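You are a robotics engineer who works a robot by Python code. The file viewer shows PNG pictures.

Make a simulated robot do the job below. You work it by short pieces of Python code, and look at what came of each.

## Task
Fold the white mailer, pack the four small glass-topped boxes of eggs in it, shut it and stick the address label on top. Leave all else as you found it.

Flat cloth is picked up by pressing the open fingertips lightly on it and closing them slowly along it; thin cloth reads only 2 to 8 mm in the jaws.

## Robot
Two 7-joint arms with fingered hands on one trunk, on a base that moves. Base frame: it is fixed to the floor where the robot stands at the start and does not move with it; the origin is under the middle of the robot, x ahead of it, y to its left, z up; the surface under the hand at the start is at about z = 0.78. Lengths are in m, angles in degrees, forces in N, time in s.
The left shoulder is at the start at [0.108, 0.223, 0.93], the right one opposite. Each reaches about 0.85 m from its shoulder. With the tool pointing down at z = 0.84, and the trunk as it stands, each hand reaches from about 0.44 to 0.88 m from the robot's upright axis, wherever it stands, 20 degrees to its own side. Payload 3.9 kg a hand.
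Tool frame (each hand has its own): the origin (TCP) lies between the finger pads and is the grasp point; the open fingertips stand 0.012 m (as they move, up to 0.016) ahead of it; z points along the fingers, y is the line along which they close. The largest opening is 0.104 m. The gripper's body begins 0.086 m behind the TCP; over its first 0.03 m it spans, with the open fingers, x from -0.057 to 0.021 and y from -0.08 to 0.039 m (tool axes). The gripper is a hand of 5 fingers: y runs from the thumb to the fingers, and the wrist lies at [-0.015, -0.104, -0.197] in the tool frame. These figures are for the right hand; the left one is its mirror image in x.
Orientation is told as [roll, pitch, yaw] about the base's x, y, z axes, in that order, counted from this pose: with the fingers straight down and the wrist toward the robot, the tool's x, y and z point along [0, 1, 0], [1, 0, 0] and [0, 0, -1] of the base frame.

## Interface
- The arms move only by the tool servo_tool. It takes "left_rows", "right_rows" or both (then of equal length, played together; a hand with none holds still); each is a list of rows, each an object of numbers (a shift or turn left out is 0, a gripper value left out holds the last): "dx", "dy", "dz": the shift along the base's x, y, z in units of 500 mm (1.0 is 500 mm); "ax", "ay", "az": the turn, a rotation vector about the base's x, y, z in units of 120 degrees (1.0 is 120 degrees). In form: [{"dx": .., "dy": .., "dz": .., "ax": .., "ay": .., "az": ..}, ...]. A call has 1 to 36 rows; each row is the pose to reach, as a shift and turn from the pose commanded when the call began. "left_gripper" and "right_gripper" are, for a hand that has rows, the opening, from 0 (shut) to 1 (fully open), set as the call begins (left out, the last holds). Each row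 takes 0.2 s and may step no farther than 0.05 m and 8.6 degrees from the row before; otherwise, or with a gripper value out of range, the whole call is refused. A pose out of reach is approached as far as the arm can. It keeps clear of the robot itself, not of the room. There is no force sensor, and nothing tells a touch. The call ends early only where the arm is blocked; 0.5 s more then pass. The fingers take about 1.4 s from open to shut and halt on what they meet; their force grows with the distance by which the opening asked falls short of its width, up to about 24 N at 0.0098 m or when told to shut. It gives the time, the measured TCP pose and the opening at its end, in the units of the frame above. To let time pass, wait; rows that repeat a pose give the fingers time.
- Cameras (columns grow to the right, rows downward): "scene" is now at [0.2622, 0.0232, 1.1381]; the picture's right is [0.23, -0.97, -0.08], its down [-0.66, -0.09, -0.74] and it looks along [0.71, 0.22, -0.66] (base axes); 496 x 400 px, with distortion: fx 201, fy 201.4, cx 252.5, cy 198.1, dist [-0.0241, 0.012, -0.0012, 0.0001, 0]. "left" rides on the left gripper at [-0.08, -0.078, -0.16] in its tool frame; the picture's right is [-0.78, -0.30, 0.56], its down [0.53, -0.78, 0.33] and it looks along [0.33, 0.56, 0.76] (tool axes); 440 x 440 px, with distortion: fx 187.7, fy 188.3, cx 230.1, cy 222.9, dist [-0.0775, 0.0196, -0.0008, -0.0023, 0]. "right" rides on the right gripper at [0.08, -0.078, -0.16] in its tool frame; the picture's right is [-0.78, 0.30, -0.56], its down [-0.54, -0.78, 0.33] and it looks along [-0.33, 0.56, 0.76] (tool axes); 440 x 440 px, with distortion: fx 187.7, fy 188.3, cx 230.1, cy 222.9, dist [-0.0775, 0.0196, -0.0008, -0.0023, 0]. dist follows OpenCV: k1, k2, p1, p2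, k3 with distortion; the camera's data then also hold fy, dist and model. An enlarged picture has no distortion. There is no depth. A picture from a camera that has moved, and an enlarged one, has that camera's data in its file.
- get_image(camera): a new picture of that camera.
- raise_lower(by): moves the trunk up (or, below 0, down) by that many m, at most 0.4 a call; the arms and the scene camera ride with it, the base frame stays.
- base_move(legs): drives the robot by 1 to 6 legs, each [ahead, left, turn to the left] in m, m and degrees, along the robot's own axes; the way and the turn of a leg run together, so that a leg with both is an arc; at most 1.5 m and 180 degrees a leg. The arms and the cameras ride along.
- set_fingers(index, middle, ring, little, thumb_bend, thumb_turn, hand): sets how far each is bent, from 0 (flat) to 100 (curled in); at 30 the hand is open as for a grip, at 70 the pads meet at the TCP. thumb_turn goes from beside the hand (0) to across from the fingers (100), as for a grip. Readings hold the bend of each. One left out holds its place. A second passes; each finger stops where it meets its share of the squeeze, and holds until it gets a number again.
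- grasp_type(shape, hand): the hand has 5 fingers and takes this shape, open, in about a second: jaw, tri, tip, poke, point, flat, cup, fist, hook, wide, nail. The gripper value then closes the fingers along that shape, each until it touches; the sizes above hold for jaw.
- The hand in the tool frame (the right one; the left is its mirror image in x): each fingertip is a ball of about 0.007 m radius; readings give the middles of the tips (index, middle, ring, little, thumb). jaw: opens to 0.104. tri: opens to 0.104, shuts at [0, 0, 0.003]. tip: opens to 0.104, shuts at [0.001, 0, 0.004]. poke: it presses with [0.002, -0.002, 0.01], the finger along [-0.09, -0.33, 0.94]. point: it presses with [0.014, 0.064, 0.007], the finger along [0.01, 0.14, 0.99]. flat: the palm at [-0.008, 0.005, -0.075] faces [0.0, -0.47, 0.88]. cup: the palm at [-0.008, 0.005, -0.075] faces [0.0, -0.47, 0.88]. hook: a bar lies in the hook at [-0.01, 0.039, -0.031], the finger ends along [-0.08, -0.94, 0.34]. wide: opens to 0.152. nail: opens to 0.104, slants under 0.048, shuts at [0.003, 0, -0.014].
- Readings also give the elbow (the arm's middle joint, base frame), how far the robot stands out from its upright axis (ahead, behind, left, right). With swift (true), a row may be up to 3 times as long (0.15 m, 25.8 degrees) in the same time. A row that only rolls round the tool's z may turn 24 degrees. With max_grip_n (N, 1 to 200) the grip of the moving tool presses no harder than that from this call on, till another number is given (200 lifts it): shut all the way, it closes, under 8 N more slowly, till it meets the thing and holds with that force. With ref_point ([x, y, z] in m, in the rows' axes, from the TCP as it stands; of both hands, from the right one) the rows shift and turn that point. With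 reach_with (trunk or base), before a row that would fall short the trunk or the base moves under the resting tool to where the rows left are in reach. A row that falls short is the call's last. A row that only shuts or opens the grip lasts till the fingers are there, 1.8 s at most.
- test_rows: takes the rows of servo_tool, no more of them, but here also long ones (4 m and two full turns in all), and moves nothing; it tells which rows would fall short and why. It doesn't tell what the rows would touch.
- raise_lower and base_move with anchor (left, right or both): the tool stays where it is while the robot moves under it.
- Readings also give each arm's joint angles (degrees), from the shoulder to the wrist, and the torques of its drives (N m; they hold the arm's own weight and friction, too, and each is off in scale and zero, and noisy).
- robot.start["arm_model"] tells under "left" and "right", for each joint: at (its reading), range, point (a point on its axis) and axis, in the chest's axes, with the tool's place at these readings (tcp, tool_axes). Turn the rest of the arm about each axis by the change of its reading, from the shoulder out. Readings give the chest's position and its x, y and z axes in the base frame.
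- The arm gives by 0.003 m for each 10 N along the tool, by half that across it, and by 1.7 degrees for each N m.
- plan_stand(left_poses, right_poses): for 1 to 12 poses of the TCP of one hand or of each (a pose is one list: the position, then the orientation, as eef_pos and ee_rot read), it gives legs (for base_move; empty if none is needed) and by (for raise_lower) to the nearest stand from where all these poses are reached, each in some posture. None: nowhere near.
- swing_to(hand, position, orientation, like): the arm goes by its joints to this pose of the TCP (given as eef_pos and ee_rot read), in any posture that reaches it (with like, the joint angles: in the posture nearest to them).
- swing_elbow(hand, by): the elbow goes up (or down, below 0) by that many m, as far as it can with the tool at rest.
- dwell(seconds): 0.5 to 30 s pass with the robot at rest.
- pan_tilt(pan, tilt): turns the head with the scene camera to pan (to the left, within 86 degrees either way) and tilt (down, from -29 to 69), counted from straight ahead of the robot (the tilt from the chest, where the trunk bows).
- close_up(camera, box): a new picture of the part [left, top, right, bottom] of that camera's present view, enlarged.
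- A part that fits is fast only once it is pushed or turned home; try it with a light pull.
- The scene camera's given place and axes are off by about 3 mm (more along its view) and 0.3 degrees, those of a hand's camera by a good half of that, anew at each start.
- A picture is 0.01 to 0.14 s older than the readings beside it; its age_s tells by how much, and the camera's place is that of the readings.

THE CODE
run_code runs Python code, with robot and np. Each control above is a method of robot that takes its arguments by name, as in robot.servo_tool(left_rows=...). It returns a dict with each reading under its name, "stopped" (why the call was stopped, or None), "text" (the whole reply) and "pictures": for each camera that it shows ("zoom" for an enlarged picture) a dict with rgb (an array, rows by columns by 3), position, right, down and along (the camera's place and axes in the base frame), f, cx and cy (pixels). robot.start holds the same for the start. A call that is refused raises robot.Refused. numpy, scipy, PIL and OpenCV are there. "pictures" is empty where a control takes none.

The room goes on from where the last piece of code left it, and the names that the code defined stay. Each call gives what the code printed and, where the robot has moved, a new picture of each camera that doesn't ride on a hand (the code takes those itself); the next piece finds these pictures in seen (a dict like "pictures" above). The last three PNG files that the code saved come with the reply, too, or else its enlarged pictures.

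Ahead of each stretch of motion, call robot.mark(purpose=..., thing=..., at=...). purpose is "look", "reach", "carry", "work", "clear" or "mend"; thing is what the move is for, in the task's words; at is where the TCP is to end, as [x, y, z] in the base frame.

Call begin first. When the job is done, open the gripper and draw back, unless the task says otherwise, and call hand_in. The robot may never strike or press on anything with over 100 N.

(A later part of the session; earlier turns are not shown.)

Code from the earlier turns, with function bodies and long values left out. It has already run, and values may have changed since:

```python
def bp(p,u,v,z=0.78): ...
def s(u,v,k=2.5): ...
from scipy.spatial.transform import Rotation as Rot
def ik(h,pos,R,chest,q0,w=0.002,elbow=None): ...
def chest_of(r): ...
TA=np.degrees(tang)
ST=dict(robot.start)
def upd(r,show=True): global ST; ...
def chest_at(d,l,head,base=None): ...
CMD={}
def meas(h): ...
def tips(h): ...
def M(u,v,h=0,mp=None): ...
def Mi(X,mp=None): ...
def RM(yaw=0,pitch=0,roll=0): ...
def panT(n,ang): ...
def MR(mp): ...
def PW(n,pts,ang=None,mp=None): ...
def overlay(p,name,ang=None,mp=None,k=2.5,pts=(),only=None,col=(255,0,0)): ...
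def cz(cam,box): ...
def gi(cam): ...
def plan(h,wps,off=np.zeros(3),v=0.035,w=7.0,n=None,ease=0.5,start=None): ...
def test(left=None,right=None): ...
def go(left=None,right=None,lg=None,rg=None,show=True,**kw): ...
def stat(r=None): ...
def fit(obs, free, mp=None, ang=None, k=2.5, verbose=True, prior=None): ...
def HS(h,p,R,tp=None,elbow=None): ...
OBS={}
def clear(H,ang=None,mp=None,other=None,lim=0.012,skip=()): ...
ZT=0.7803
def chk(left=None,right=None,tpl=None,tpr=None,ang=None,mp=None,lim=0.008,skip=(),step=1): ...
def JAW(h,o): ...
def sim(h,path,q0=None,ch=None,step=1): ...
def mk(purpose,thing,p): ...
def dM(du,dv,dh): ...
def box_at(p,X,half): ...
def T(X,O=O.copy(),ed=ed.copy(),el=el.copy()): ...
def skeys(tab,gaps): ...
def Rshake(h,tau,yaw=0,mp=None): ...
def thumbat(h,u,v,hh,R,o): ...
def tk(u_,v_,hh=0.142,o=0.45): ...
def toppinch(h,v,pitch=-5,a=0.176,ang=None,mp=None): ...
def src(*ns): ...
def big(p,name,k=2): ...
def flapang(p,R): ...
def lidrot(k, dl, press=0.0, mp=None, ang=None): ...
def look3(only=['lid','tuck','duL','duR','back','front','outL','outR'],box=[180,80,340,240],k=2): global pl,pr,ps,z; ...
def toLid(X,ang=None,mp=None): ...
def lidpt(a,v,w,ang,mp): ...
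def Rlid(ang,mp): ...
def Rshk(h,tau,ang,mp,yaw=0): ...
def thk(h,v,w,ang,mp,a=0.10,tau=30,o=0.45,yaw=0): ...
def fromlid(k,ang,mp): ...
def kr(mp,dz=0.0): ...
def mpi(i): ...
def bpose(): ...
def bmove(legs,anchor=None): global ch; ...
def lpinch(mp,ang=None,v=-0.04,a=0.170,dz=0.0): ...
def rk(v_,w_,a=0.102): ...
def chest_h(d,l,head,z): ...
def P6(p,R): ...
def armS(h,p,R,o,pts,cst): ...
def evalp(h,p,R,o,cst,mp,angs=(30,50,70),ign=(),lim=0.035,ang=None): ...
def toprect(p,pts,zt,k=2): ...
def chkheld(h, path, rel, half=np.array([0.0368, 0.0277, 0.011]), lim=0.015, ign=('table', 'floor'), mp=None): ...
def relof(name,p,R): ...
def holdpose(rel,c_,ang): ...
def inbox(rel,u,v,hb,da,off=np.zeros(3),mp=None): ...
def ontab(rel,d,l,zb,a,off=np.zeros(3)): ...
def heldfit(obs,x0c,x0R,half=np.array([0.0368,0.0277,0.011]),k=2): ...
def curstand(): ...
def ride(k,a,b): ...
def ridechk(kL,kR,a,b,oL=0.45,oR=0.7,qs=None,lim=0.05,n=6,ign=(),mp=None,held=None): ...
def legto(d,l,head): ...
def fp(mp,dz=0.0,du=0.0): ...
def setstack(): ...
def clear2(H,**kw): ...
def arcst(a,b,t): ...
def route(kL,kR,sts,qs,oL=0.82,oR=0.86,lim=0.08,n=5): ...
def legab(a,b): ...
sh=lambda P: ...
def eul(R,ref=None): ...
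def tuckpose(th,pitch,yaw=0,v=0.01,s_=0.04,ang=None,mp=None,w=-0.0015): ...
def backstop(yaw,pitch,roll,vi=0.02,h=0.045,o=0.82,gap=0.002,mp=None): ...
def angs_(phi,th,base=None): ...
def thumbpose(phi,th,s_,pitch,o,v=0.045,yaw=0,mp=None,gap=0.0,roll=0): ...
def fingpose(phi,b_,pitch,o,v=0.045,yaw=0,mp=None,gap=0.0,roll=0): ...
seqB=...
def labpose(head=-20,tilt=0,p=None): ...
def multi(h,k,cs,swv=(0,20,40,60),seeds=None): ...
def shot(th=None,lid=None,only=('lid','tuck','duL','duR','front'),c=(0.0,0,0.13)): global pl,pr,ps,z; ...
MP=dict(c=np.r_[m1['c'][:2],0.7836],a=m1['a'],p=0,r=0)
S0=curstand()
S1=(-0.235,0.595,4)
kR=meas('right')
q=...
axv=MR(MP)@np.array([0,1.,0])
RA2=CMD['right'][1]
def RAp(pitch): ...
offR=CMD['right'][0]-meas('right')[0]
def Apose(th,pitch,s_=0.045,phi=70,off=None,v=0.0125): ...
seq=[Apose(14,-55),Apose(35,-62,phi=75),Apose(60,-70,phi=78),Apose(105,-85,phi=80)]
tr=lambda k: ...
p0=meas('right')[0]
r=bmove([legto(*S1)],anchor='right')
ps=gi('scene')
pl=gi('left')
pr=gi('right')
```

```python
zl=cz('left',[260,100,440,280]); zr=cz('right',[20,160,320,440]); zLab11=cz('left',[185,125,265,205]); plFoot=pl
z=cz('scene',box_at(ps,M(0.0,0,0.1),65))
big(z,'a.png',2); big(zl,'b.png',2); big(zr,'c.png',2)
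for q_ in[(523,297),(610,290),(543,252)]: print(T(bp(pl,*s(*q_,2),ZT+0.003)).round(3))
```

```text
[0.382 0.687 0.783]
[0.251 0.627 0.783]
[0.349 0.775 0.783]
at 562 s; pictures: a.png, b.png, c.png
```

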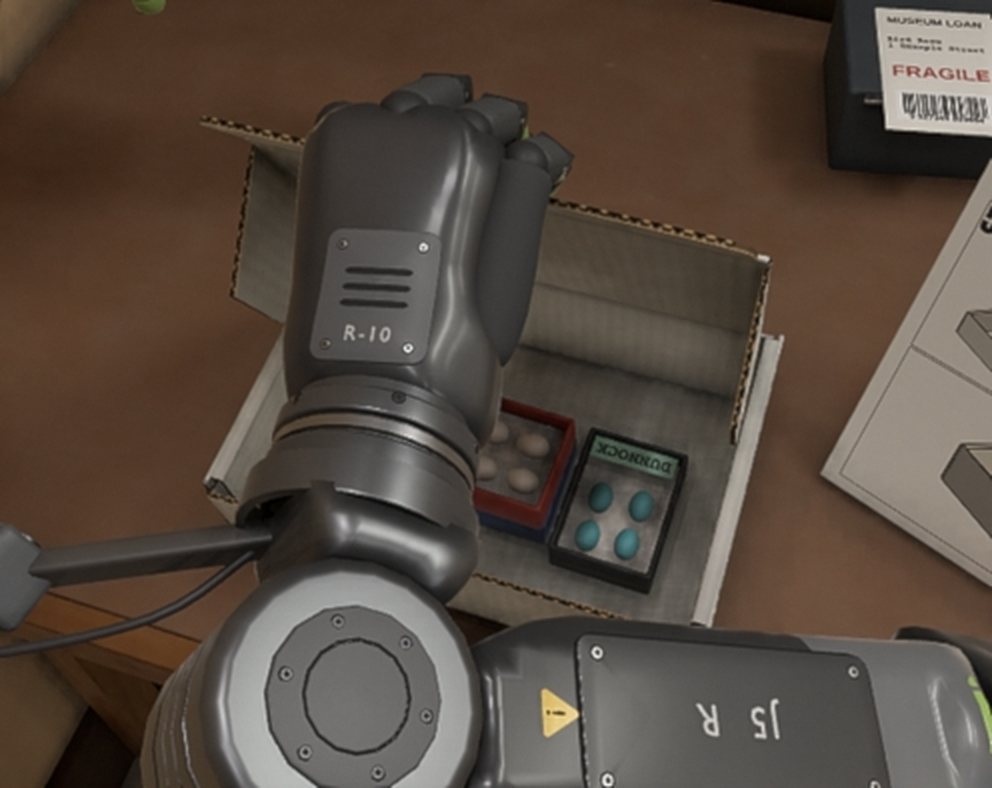

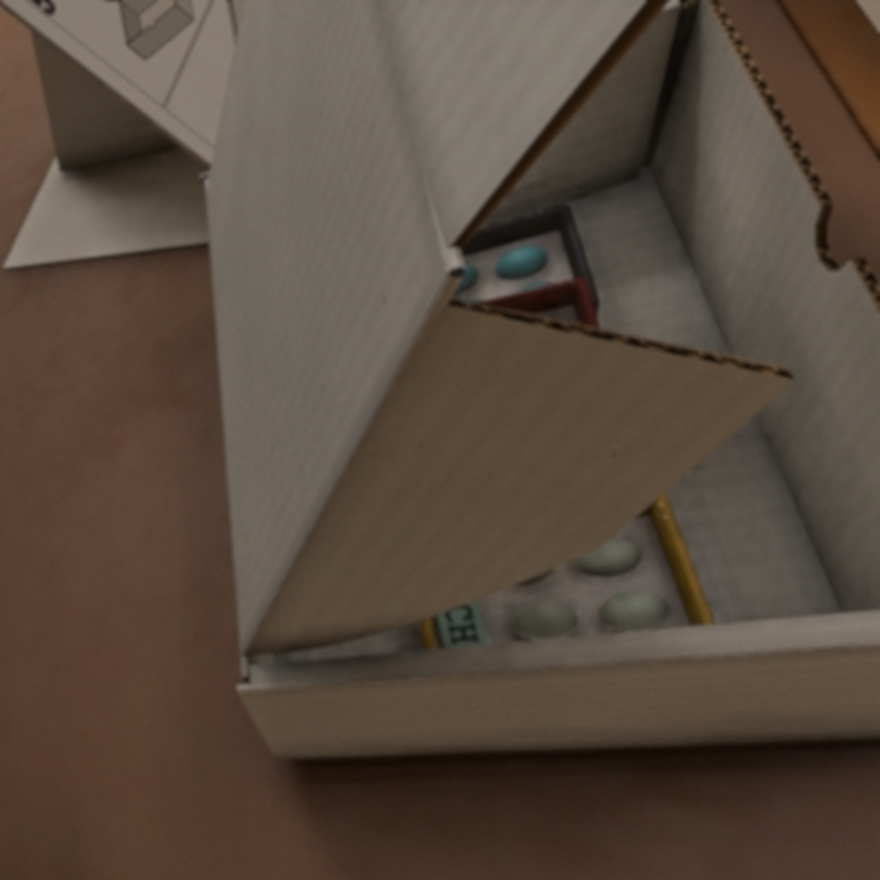

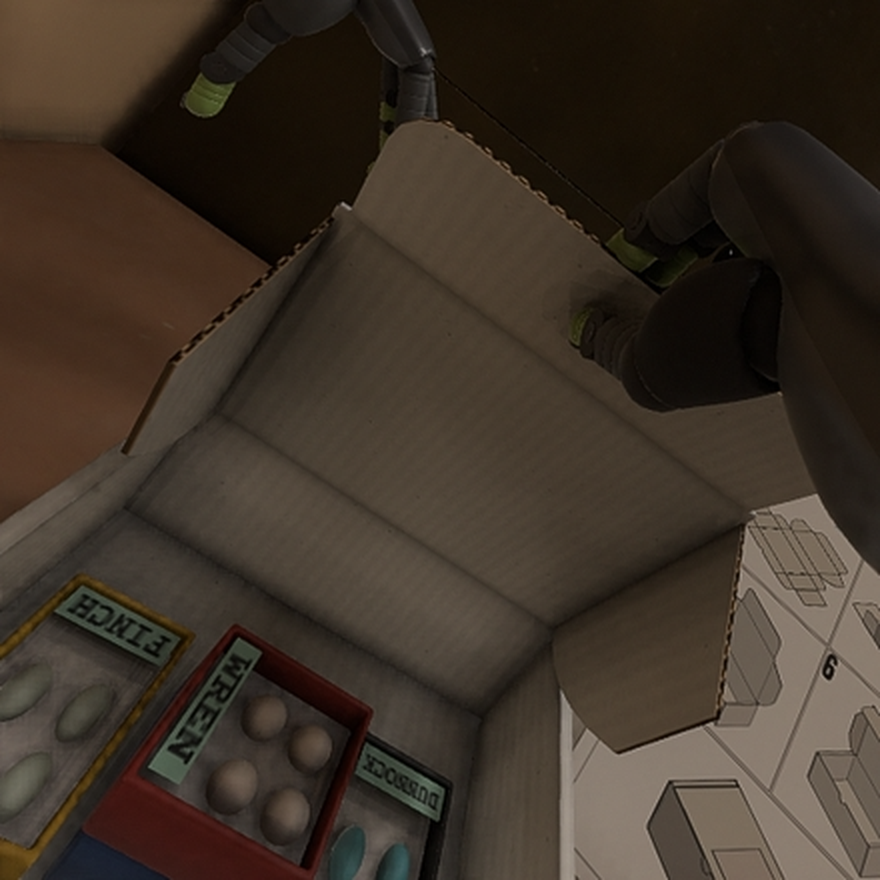

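```python
obs=[(z,'front',(-0.1561,0.1236),(207,487),2),(z,'outR',(0.0828,-0.2005),(783,338),2),(z,'lid',(0.3158,-0.1155),(767,260),2),(z,'duR',(0.286,-0.1806),(733,441),2),(z,'duL',(0.286,0.1806),(233,295),2),
(zl,'outL',(0.0828,0.1255),(276,758),2),(zl,'outL',(0.0828,0.2005),(238,689),2),(zl,'lid',(0.3158,0.1155),(458,268),2),(zl,'duL',(0.286,0.1806),(790,376),2),(zl,'front',(-0.146,0),(832,266),2),
(zr,'lid',(0.3158,0.1155),(345,209),2),(zr,'lid',(0.3158,-0.1155),(750,515),2),(zr,'lid',(0.1565,0.1155),(217,412),2),(zr,'lid',(0.1565,-0.1155),(553,627),2),
(zr,'tuck',(0.386,0.09),(443,123),2),(z,'tuck',(0.386,0.09),(226,124),2),(z,'tuck',(0.386,-0.09),(728,243),2),
(zr,'duR',(0.286,-0.1806),(719,718),2),(zr,'duR',(0.2268,-0.1806),(618,752),2),(zr,'duL',(0.286,0.1806),(172,362),2),(zr,'duL',(0.2268,0.1806),(125,453),2)]
m1,a1=fit(obs,['x','y','a','lid','tuck','duL','duR','p','r','z','back'],k=2)
print((PW('floor',[(-0.0815,0.125),(-0.0815,-0.125),(0.0815,0.125),(0.0815,-0.125)],a1,m1)[:,2]-0.7836).round(4))
Rn,tn=panT('tuck',a1); print('tips',(((tips('right')-m1['c'])@MR(m1)-tn)@Rn).round(4))
overlay(z,'a.png',a1,m1,k=2,only=['lid','tuck','duL','duR','front','outR']); overlay(zl,'b.png',a1,m1,k=2,only=['lid','tuck','duL','duR','front','outL'])
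print(T(PW('back',[(0.0815+0.05,0.1,-0.003),(0.0815+0.05,0.0,-0.003)],a1,m1)))
```

```text
{'x': 536.0, 'y': 143.1, 'a': -17.1, 'lid': 21.0, 'tuck': 12.3, 'duL': 92.8, 'duR': 88.2, 'p': 4.3, 'r': 0.3, 'z': 787.8, 'back': 90.7} res [ -0.9   4.3  -1.8   0.4   2.8   2.6   1.6  -4.1  -1.    0.8   0.6  -0.7   0.6  -1.1  -0.4   1.5  -1.6  -1.2  -3.6  -2.8  -2.9  -2.5   2.7   2.3
  -3.2  -3.1   0.3   0.9  11.8   4.7  -0.2   1.8 -15.3  -1.   -1.    0.8  -0.9   1.1  -0.4  -0.7  -1.1  -1.2] centreT [0.1553 0.4434 0.7878] rel -0.3
[-0.0012 -0.0026  0.011   0.0096]
tips [[ 0.3567  0.0211 -0.0074]
 [ 0.3565  0.0047 -0.0081]
 [ 0.3591 -0.0139 -0.0079]
 [ 0.371  -0.0291 -0.0084]
 [ 0.3548  0.0136  0.0045]]
[[0.2358 0.3442 0.8445]
 [0.2352 0.4442 0.8439]]
at 562 s; pictures: a.png, b.png
```

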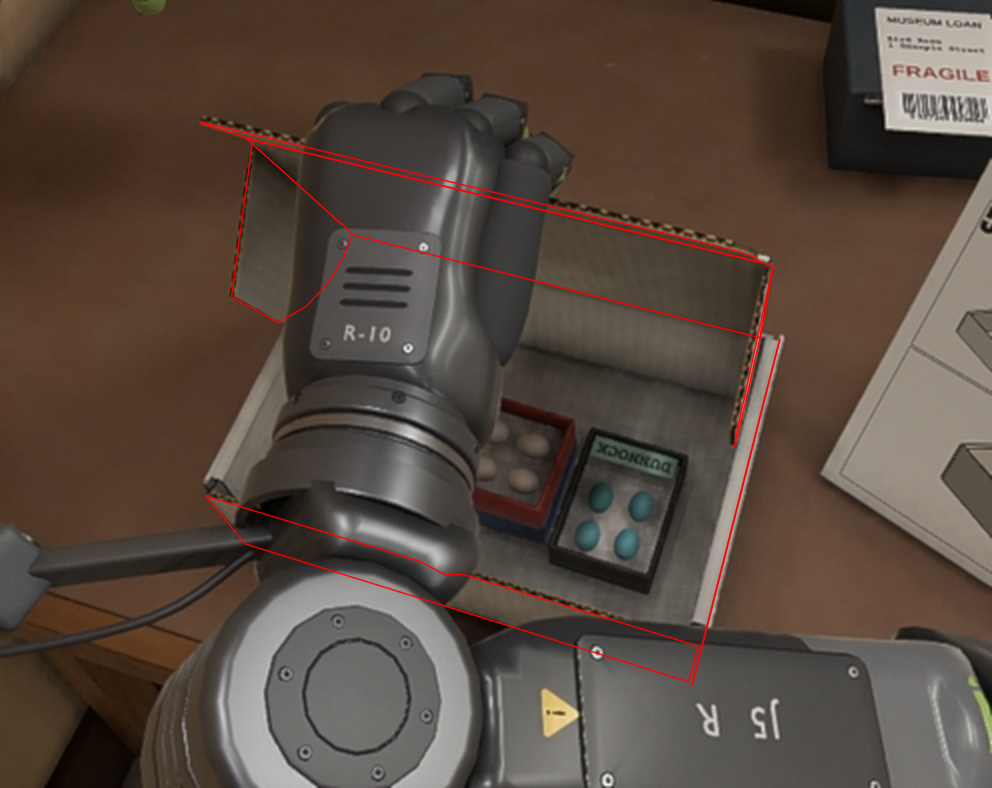

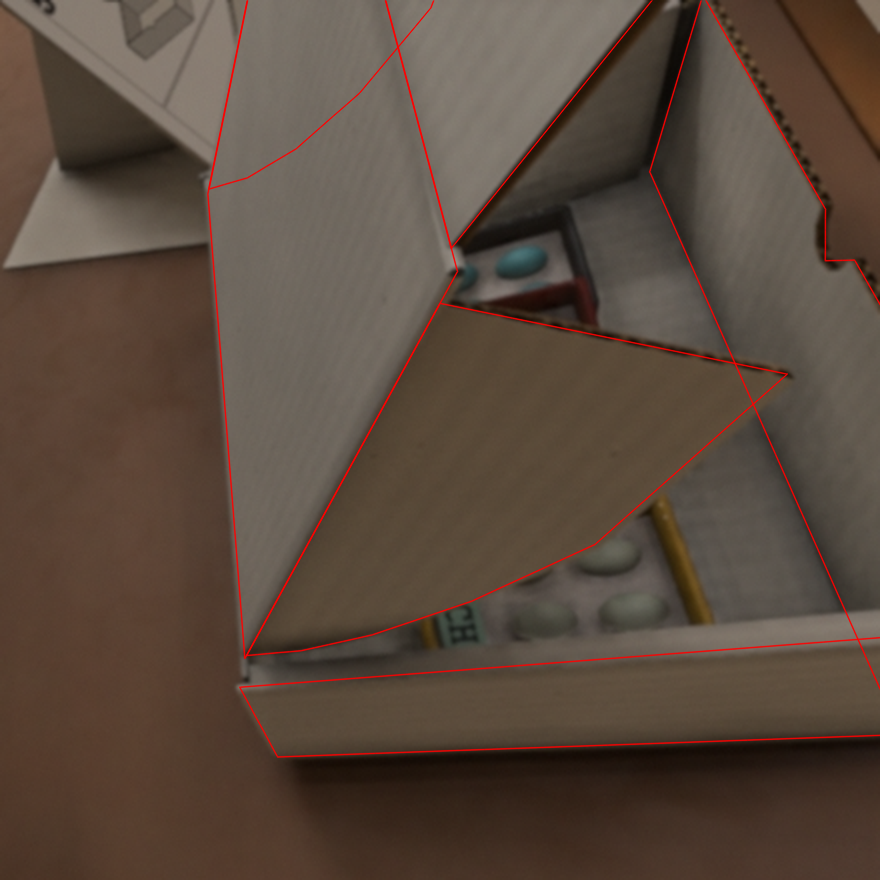

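```python
MPold=MP; MP=dict(c=np.r_[m1['c'][:2],0.7836],a=m1['a'],p=0,r=0); ANG=dict(a1); ANG['back']=89
for n_ in('blue','red','black','yellow'):
    c_,hf,an=OBS[n_]; OBS[n_]=(M(*Mi(c_,MPold)),hf,an+MP['a']-MPold['a'])
offL=CMD['left'][0]-meas('left')[0]; print(offL)
oL=0.9
for yw in(-86,-88,-90):
    kS=backstop(yw,-15,-8,vi=0.0,h=0.058,o=oL,gap=-0.002); print(yw,Mi(kS[0]+JAW('left',oL)@kS[1].T).round(3).tolist(), clear(HS('left',*kS,JAW('left',oL)),lim=0.004,skip=('floor',)))
kS=backstop(-88,-15,-8,vi=0.0,h=0.058,o=oL,gap=-0.002)
D,o_=multi('left',kS,chest_of(ST),swv=(30,60),seeds=[(100,-80,-70)]); print(D,[(q_.round(0).tolist(),T(p_[3]).round(2).tolist()) for _,q_,_,p_ in o_])
pL=plan('left',[(kS[0]+dM(0.025,0.06,0.08)+offL,RM(-80,-12,-5)),(kS[0]+dM(0.014,0.008,0.012)+offL,kS[1]),(kS[0]+dM(0.002,0,0)+offL,kS[1])],v=0.03)
print(len(pL)); chk(left=[(p-offL,R) for p,R in pL],tpl=JAW('left',oL),ang=a1,mp=m1,lim=0.015,skip=('floor',)); sim('left',pL,step=2); _=test(left=pL)
```

```text
[ 0.0055 -0.0049  0.001 ]
-86 [[0.095, 0.0, 0.058], [0.112, 0.001, 0.056], [0.128, 0.001, 0.058], [0.145, 0.008, 0.073], [0.094, 0.105, 0.03]] {'back:index': 2, 'back:indexT': 2, 'back:thumb': 0, 'back:thumbT': 1, 'lid:thumb': 1}
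-88 [[0.093, 0.0, 0.058], [0.109, -0.0, 0.056], [0.126, 0.0, 0.058], [0.143, 0.006, 0.073], [0.095, 0.105, 0.03]] {'back:index': 0, 'back:indexT': 0, 'back:thumb': 1, 'back:thumbT': 2, 'lid:index': 3, 'lid:thumb': 2}
-90 [[0.093, -0.0, 0.058], [0.109, -0.001, 0.056], [0.126, -0.001, 0.058], [0.143, 0.004, 0.073], [0.099, 0.105, 0.03]] {'back:index': 0, 'back:indexT': 0, 'lid:index': 3}
0.5734607827085587 [([46.0, 21.0, -21.0, 57.0, 82.0, -98.0, -79.0], [-0.01, 0.25, 0.97]), ([55.0, 31.0, -50.0, 57.0, 107.0, -84.0, -80.0], [-0.01, 0.2, 1.02])]
9
8 {'L': {'back:index': 9, 'back:indexT': 7, 'back:thumb': 8, 'back:thumbT': 6, 'lid:index': 12, 'lid:thumb': 9, 'duL:thumb': 14}}
end q {'left': array([ 60.,  34., -64.,  56., 118., -79., -82.]), 'right': array([  47.,   -7.,  -83.,  114.,  -47., -101.,   57.])}
0 [ 73.  52. -61.  71. 113. -74. -59.] [-0.04  0.11  1.12] 
2 [ 69.  46. -61.  66. 115. -77. -67.] [-0.02  0.13  1.1 ] 
4 [ 67.  40. -62.  59. 117. -80. -75.] [-0.01  0.16  1.08] 
6 [ 64.  34. -63.  53. 118. -81. -81.] [0.01 0.19 1.06] 
8 [ 61.  32. -64.  54. 118. -80. -83.] [0.01 0.19 1.04] 
min elbow l 0.109
every row is in reach
left fingertips at the last pose, as now bent (base frame): [[0.628, 0.118, 0.84], [0.644, 0.114, 0.838], [0.66, 0.109, 0.839], [0.678, 0.107, 0.853], [0.659, 0.211, 0.816]]
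at 562 s; pictures: scene
```

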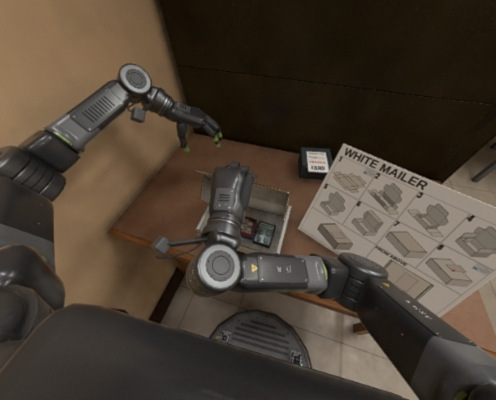

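```python
kS=backstop(-87,-15,-14,vi=0.0,h=0.056,o=oL,gap=-0.002); print(Mi(kS[0]+JAW('left',oL)@kS[1].T).round(3).tolist(), clear(HS('left',*kS,JAW('left',oL)),ang=angs_(80,60),lim=0.012,skip=('floor',)))
pL=plan('left',[(kS[0]+dM(0.022,0.06,0.08)+offL,RM(-80,-12,-8)),(kS[0]+dM(0.012,0.008,0.012)+offL,kS[1]),(kS[0]+offL,kS[1])],v=0.03)
t_=test(left=pL)
if 'every row is in reach' in t_:
    mk('reach','back wall of the mailer',pL[-1][0])
    r=go(left=pL,lg=oL)
    print(Mi(tips('left')).round(4))
    ps=gi('scene'); pl=gi('left'); big(pl,'b.png',2)
```

```text
[[0.093, 0.0, 0.056], [0.109, -0.0, 0.052], [0.126, -0.0, 0.052], [0.145, 0.005, 0.066], [0.093, 0.105, 0.027]] {'back:index': 2, 'back:indexT': 0, 'back:thumb': 2, 'back:thumbT': 0, 'lid:index': 4, 'lid:thumb': 5, 'duL:thumb': 9}
every row is in reach
left fingertips at the last pose, as now bent (base frame): [[0.626, 0.118, 0.838], [0.642, 0.114, 0.834], [0.658, 0.109, 0.834], [0.677, 0.107, 0.846], [0.656, 0.212, 0.813]]
left T [0.2542 0.3908 0.8281] err mm [-3.8  4.7 -0.9] deg [ 0.8 -0.1  0.2] w 0.095 elb [0.01 0.2  1.04] q [ 62  31 -64  50 118 -84 -80]
right T [0.1344 0.431  1.0473] err mm [-11.7   1.1  -4.6] deg [ 0.   1.7 -0.1] w 0.0 elb [0.02 0.74 0.95] q [  46   -8  -84  116  -47 -103   56]
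t 563.9 
[[0.0953 0.0002 0.0547]
 [0.1116 0.0003 0.0513]
 [0.1286 0.0001 0.0518]
 [0.1461 0.0091 0.0619]
 [0.0953 0.1054 0.0283]]
at 564 s; pictures: scene, b.png
```

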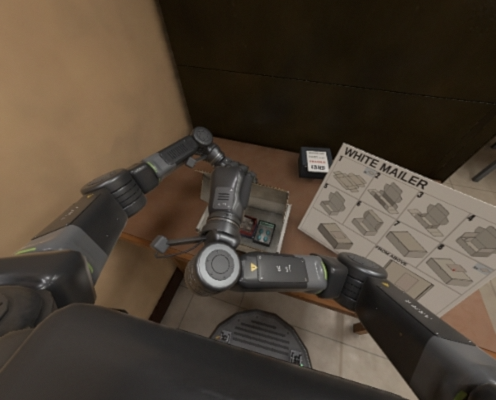

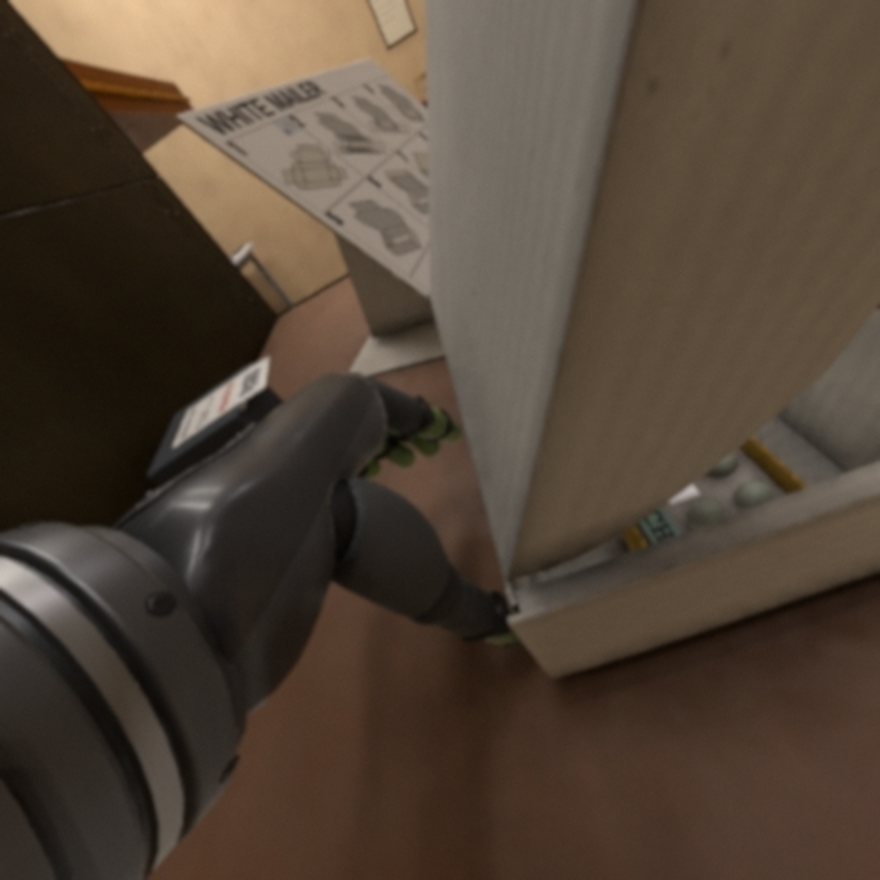

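```python
zLab12=cz('left',[65,165,155,255]); plFoot2=pl
offR=CMD['right'][0]-meas('right')[0]; axv=MR(MP)@np.array([0,1.,0])
def Apose(th,pitch,s_=0.041,phi=70,v=0.0125): return PW('tuck',[(0.3158+s_,v,-0.0015)],angs_(phi,th),MP)[0]+dM(0.002,0,0)+offR,RAp(pitch)
print(Mi(meas('right')[0]))
seq=[Apose(22,-56,phi=72),Apose(38,-62,phi=76),Apose(60,-73,phi=77)]; seq2=[Apose(82,-84,phi=77),Apose(103,-94,phi=77)]
for k_,an in zip(seq+seq2,[(72,22),(76,38),(77,60),(77,82),(77,103)]):
    print(Mi(k_[0]-offR).round(3),clear(HS('right',k_[0]-offR,k_[1]),ang=angs_(*an),lim=0.025,skip=('tuck',),other=HS('left',*meas('left'))))
pth=plan('right',seq,v=0.015,w=5); t_=test(right=pth+seq2); print(len(pth))
if 'every row is in reach' in t_:
    mk('work','tuck flap of the mailer',seq2[-1][0])
    r=go(right=pth); ANG=angs_(77,60); shot(only=('lid','tuck','duL','duR','front','outL','outR'))
```

```text
[-0.021   0.0123  0.2637]
[0.01  0.013 0.259] {}
[0.015 0.012 0.256] {}
[0.01  0.013 0.244] {}
[0.008 0.012 0.228] {}
[0.011 0.012 0.214] {}
every row is in reach
right fingertips at the last pose, as now bent (base frame): [[0.558, 0.156, 1.0], [0.553, 0.14, 1.001], [0.546, 0.123, 1.001], [0.53, 0.113, 1.004], [0.554, 0.149, 0.988]]
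7
left T [0.2539 0.3902 0.8288] err mm [-3.9  5.4 -0.2] deg [ 0.9 -0.3  0.5] w 0.0921 elb [0.01 0.2  1.05] q [ 62  30 -64  49 118 -84 -81]
right T [0.1624 0.4296 1.0305] err mm [-14.3   3.4  -1.4] deg [-0.1  0.9  0.1] w 0.0 elb [0.03 0.77 0.96] q [ 48  -2 -93 106 -63 -94  69]
t 565.7
at 566 s; pictures: scene, a.png, b.png, c.png
```

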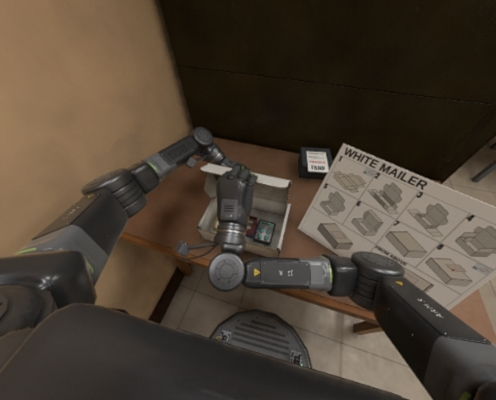

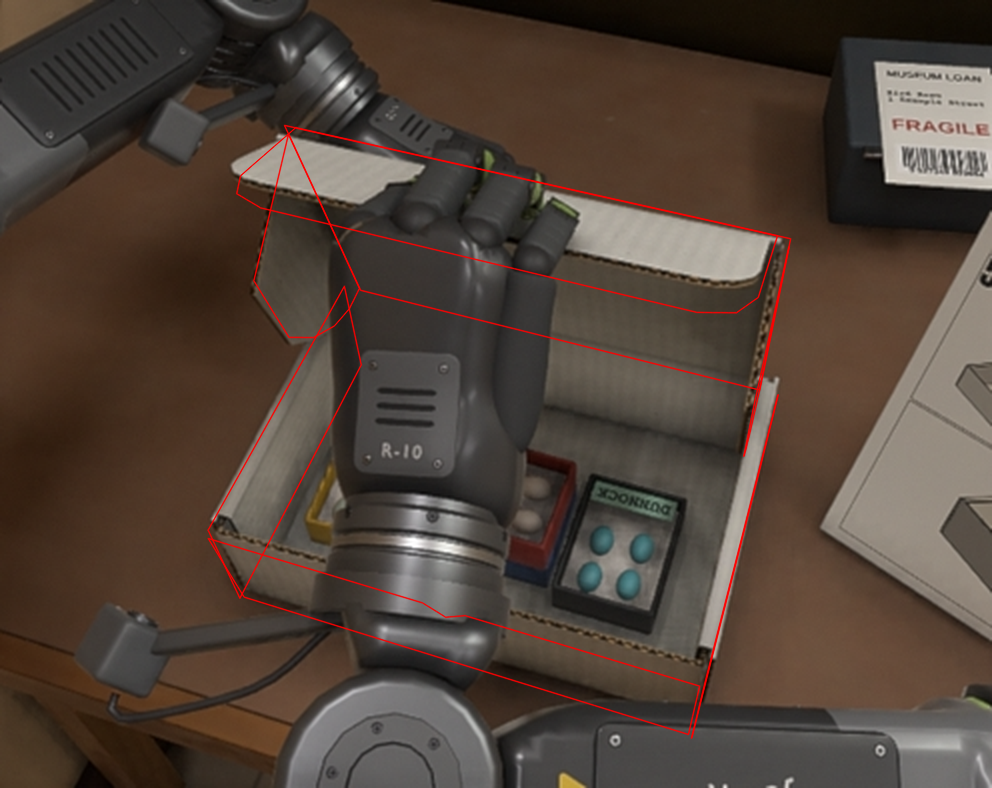

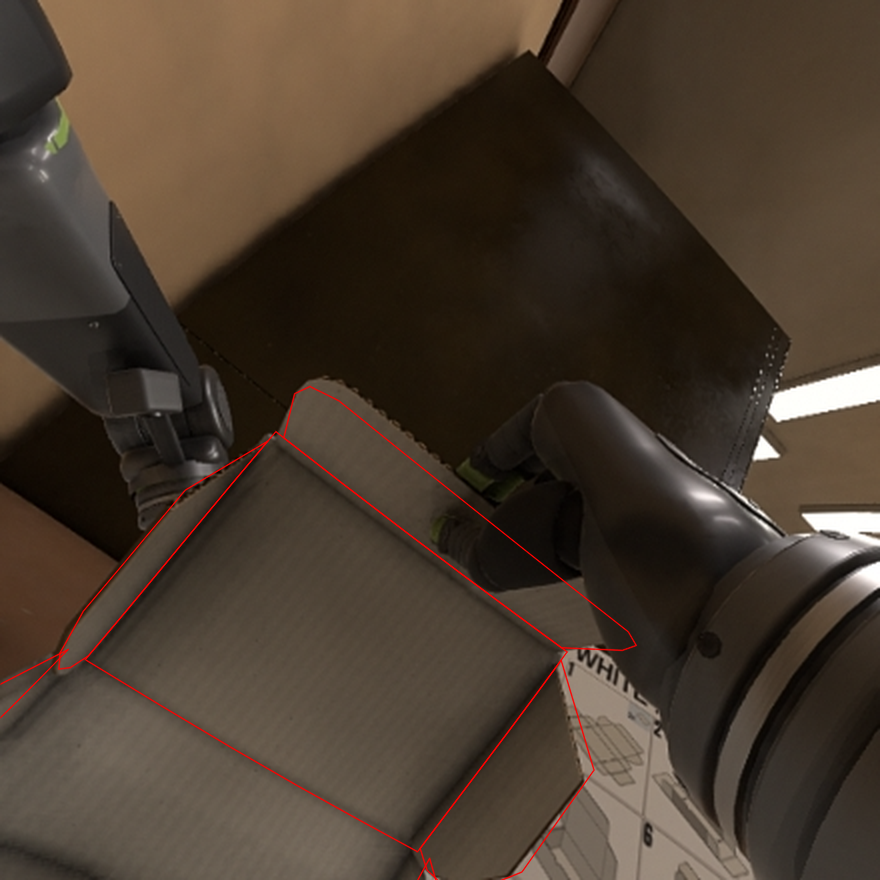

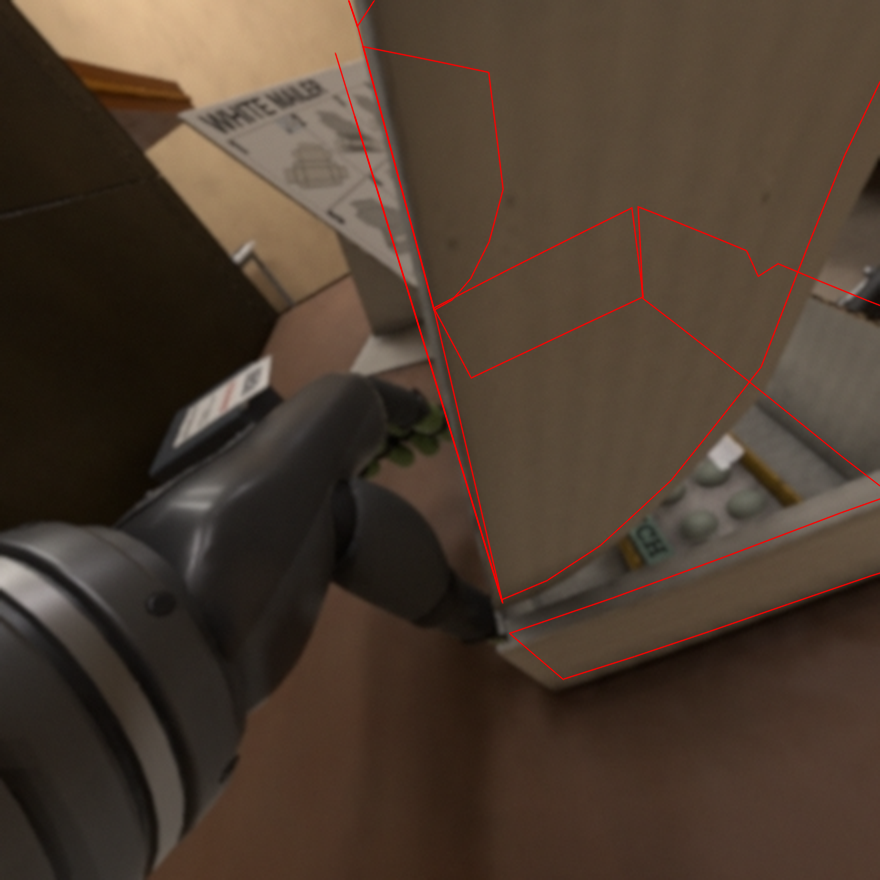

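```python
zr=cz('right',[20,160,320,440]); big(z,'a.png',2); big(zr,'c.png',2); print(ST['left_bend'],Mi(tips('left')).round(4)[[0,4]],ST['right_bend'])
```

```text
[34.0, 34.0, 34.0, 37.0, 35.0, 98.0] [[0.0953 0.0008 0.0552]
 [0.0948 0.1061 0.0291]] [68.0, 71.0, 71.0, 72.0, 69.0, 100.0]
at 566 s; pictures: a.png, c.png
```

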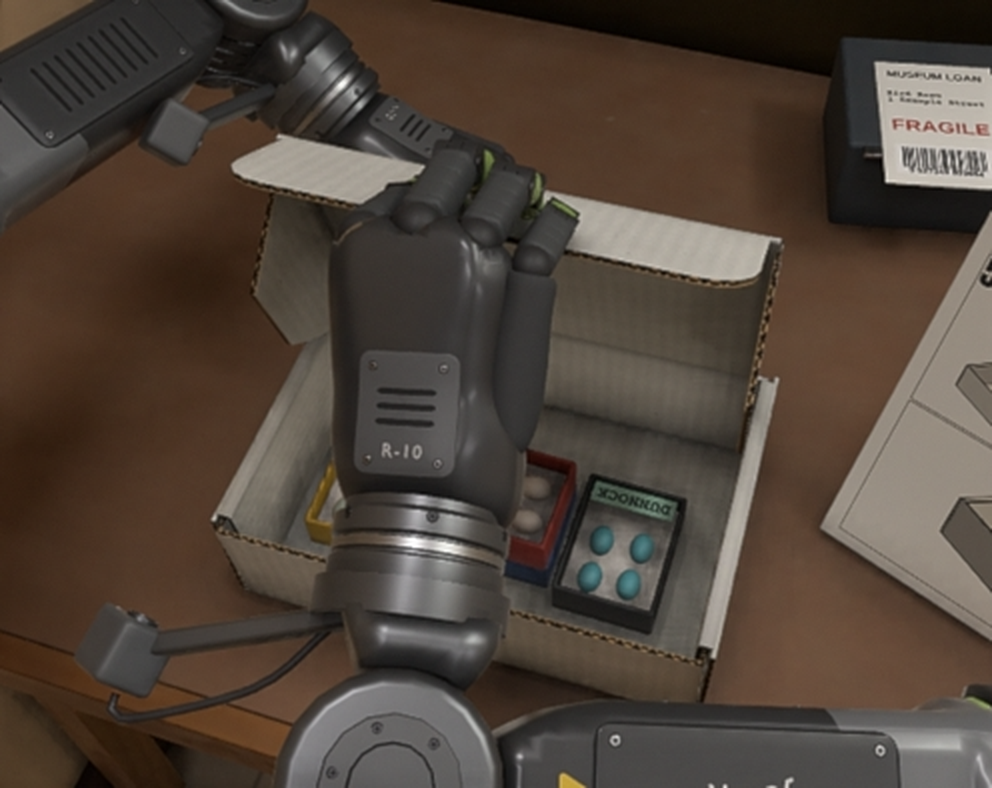

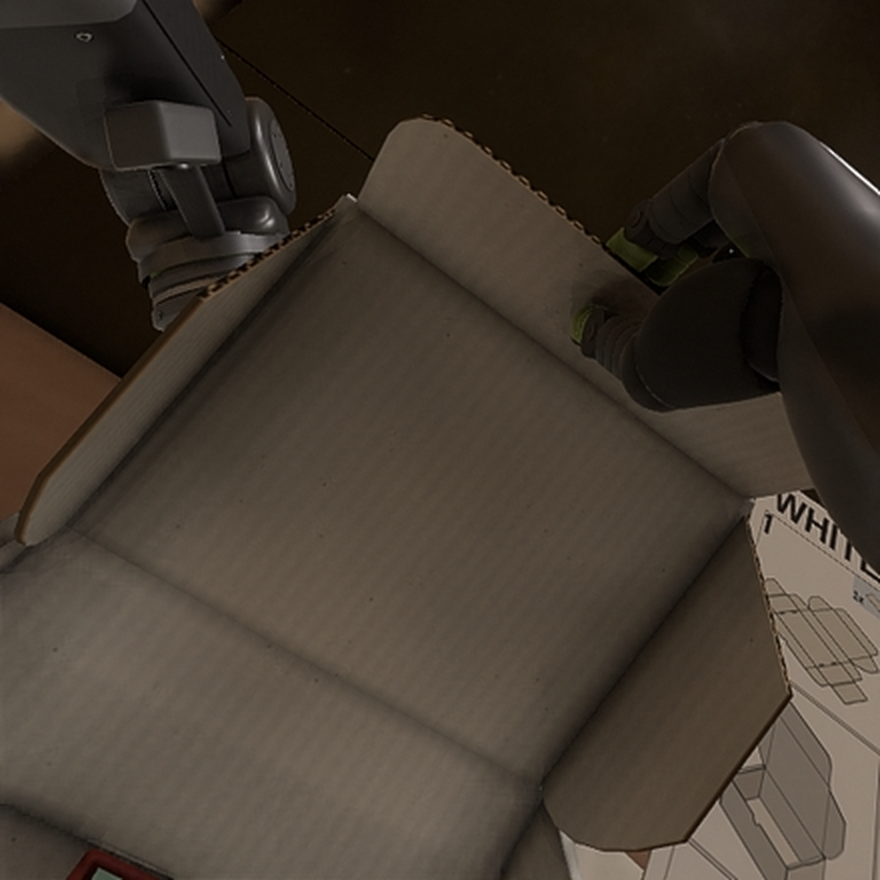

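```python
obs=[(z,'front',(-0.1561,0.1236),(216,527),2),(z,'front',(-0.1561,-0.1236),(708,663),2),(z,'front',(-0.0815,0.1236),(243,588),2),(z,'outR',(0.0828,-0.2005),(777,379),2),(z,'lid',(0.3158,-0.1155),(781,242),2),(z,'lid',(0.3158,0.1155),(279,137),2),(z,'duL',(0.286,0.1806),(253,288),2),(z,'duL',(0.2268,0.1806),(290,344),2),
(pl,'outL',(0.0828,0.1255),(552,688),2),(pl,'outL',(0.0828,0.2005),(498,648),2),
(zr,'lid',(0.3158,0.1155),(352,200),2),(zr,'lid',(0.3158,-0.1155),(750,503),2),(zr,'lid',(0.1565,-0.1155),(541,789),2),
(zr,'tuck',(0.386,0.09),(435,119),2),(z,'tuck',(0.386,0.09),(255,185),2),(z,'tuck',(0.386,-0.09),(715,284),2),
(zr,'duR',(0.286,-0.1806),(790,692),2),(zr,'duR',(0.2268,-0.1806),(687,843),2),(zr,'duL',(0.286,0.1806),(203,296),2)]
m1,a1=fit(obs,['x','y','a','lid','tuck','duL','duR','p','z','back','front'],k=2)
m2,a2=fit(obs,['x','y','a','lid','tuck','duL','duR','back','front'],k=2)
for m_,a_ in((m1,a1),(m2,a2)):
    Rn,tn=panT('tuck',a_); print('TCP',(((meas('right')[0]-m_['c'])@MR(m_)-tn)@Rn).round(4),'tips',(((tips('right')-m_['c'])@MR(m_)-tn)@Rn).round(4)[[0,4]].tolist())
overlay(z,'a.png',a2,m2,k=2,only=['lid','tuck','duL','duR','front','outR'])
```

```text
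{'x': 543.4, 'y': 142.6, 'a': -16.3, 'lid': 16.0, 'tuck': 46.8, 'duL': 93.9, 'duR': 86.1, 'p': -0.6, 'z': 781.5, 'back': 90.1, 'front': 87.3} res [-0.5 -0.8 -2.   0.   2.4  0.5 -0.9  1.4  1.4  0.   0.3 -1.4  1.6  1.   1.1 -1.7  1.6  1.1 -0.8  1.4 -4.8 -2.8  0.5  0.1 -1.9  0.6 10.9  6.4  1.3
  1.2 -8.1  1.   0.6  0.6 -0.3 -1.4 -0.4 -1.7] centreT [0.1625 0.4418 0.7815] rel 0.5
{'x': 542.6, 'y': 142.8, 'a': -16.5, 'lid': 19.5, 'tuck': 46.0, 'duL': 94.0, 'duR': 86.4, 'back': 87.4, 'front': 88.3} res [-1.  -1.5 -2.4  0.3  1.8  0.2 -0.6  1.3  1.4  0.5 -0.6 -1.7  1.4  0.9  1.5 -3.   1.1  0.1 -0.7 -0.8 -3.3 -4.8  3.  -0.7 -0.1 -4.4 12.1  4.1 -0.2
  1.9 -8.9  2.5  1.6  0.9 -0.3 -3.4 -0.  -2.3] centreT [0.1617 0.4418 0.7836] rel 0.3
TCP [ 0.3609  0.0122 -0.0004] tips [[0.3571, 0.02, -0.0059], [0.3575, 0.0126, 0.0061]]
TCP [ 0.3584  0.0122 -0.0002] tips [[0.3545, 0.02, -0.0056], [0.355, 0.0126, 0.0064]]
at 566 s; pictures: a.png
```

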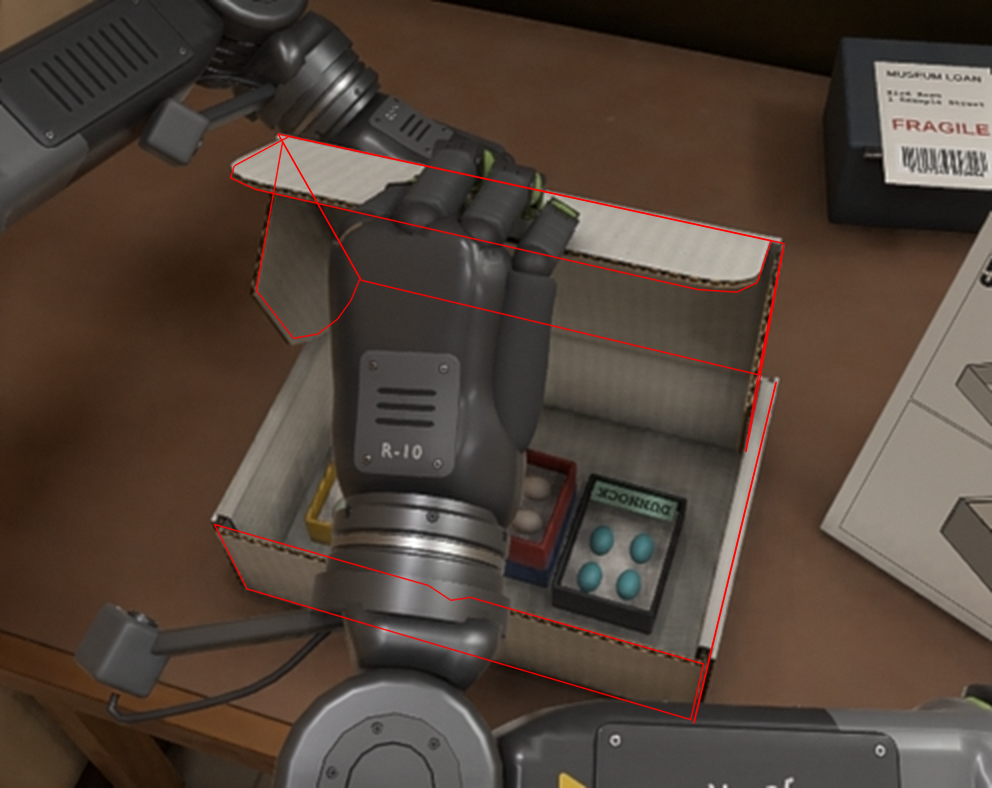

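```python
def setmp(m_,a_=None):
    global MP,ANG
    old=MP; MP=dict(c=np.r_[m_['c'][:2],0.7836],a=m_['a'],p=0,r=0)
    if a_ is not None: ANG=dict(a_)
    for n_ in('blue','red','black','yellow'):
        c_,hf,an=OBS[n_]; OBS[n_]=(M(*Mi(c_,old)),hf,an+MP['a']-old['a'])
setmp(m2,a2)
offR=CMD['right'][0]-meas('right')[0]
def Apose(th,pitch,s_=0.0426,phi=73,v=0.0122): return PW('tuck',[(0.3158+s_,v,0)],angs_(phi,th),MP)[0]+offR,RAp(pitch)
print(Mi(Apose(46,-73)[0]-offR),Mi(meas('right')[0]))
seq2=[Apose(65,-81,phi=74),Apose(85,-89,phi=75),Apose(104,-96,phi=75)]
for k_,an in zip(seq2,[(74,65),(75,85),(75,104)]):
    print(Mi(k_[0]-offR).round(3),clear(HS('right',k_[0]-offR,k_[1]),ang=angs_(*an),lim=0.03,skip=('tuck',),other=HS('left',*meas('left'))))
pth=plan('right',seq2,v=0.012,w=5); t_=test(right=pth); print(len(pth))
if 'every row is in reach' in t_:
    r=go(right=pth); ANG=angs_(75,104); shot(only=('lid','tuck','duL','duR','front','outL','outR'))
```

```text
[0.0004 0.0122 0.2466] [0.0008 0.0122 0.2469]
[-0.001  0.012  0.235] {}
[0.002 0.012 0.221] {'lid:middleT': 30}
[0.006 0.012 0.208] {'front:wrist': 27, 'lid:indexT': 29, 'lid:middleT': 28, 'table:wrist': 30}
every row is in reach
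right fingertips at the last pose, as now bent (base frame): [[0.562, 0.155, 0.992], [0.557, 0.138, 0.993], [0.55, 0.122, 0.993], [0.535, 0.111, 0.995], [0.558, 0.148, 0.981]]
6
left T [0.2543 0.3901 0.8291] err mm [-3.5  5.4  0.1] deg [ 0.9 -0.3  0.5] w 0.0931 elb [0.01 0.2  1.05] q [ 62  30 -64  49 118 -84 -81]
right T [0.17   0.4314 0.995 ] err mm [-13.    1.1   1.9] deg [-0.1 -0.7  0.1] w 0.0 elb [0.03 0.77 0.96] q [  48   -2 -103   84  -86  -96   87]
t 567.3
at 567 s; pictures: scene, a.png, b.png, c.png
```

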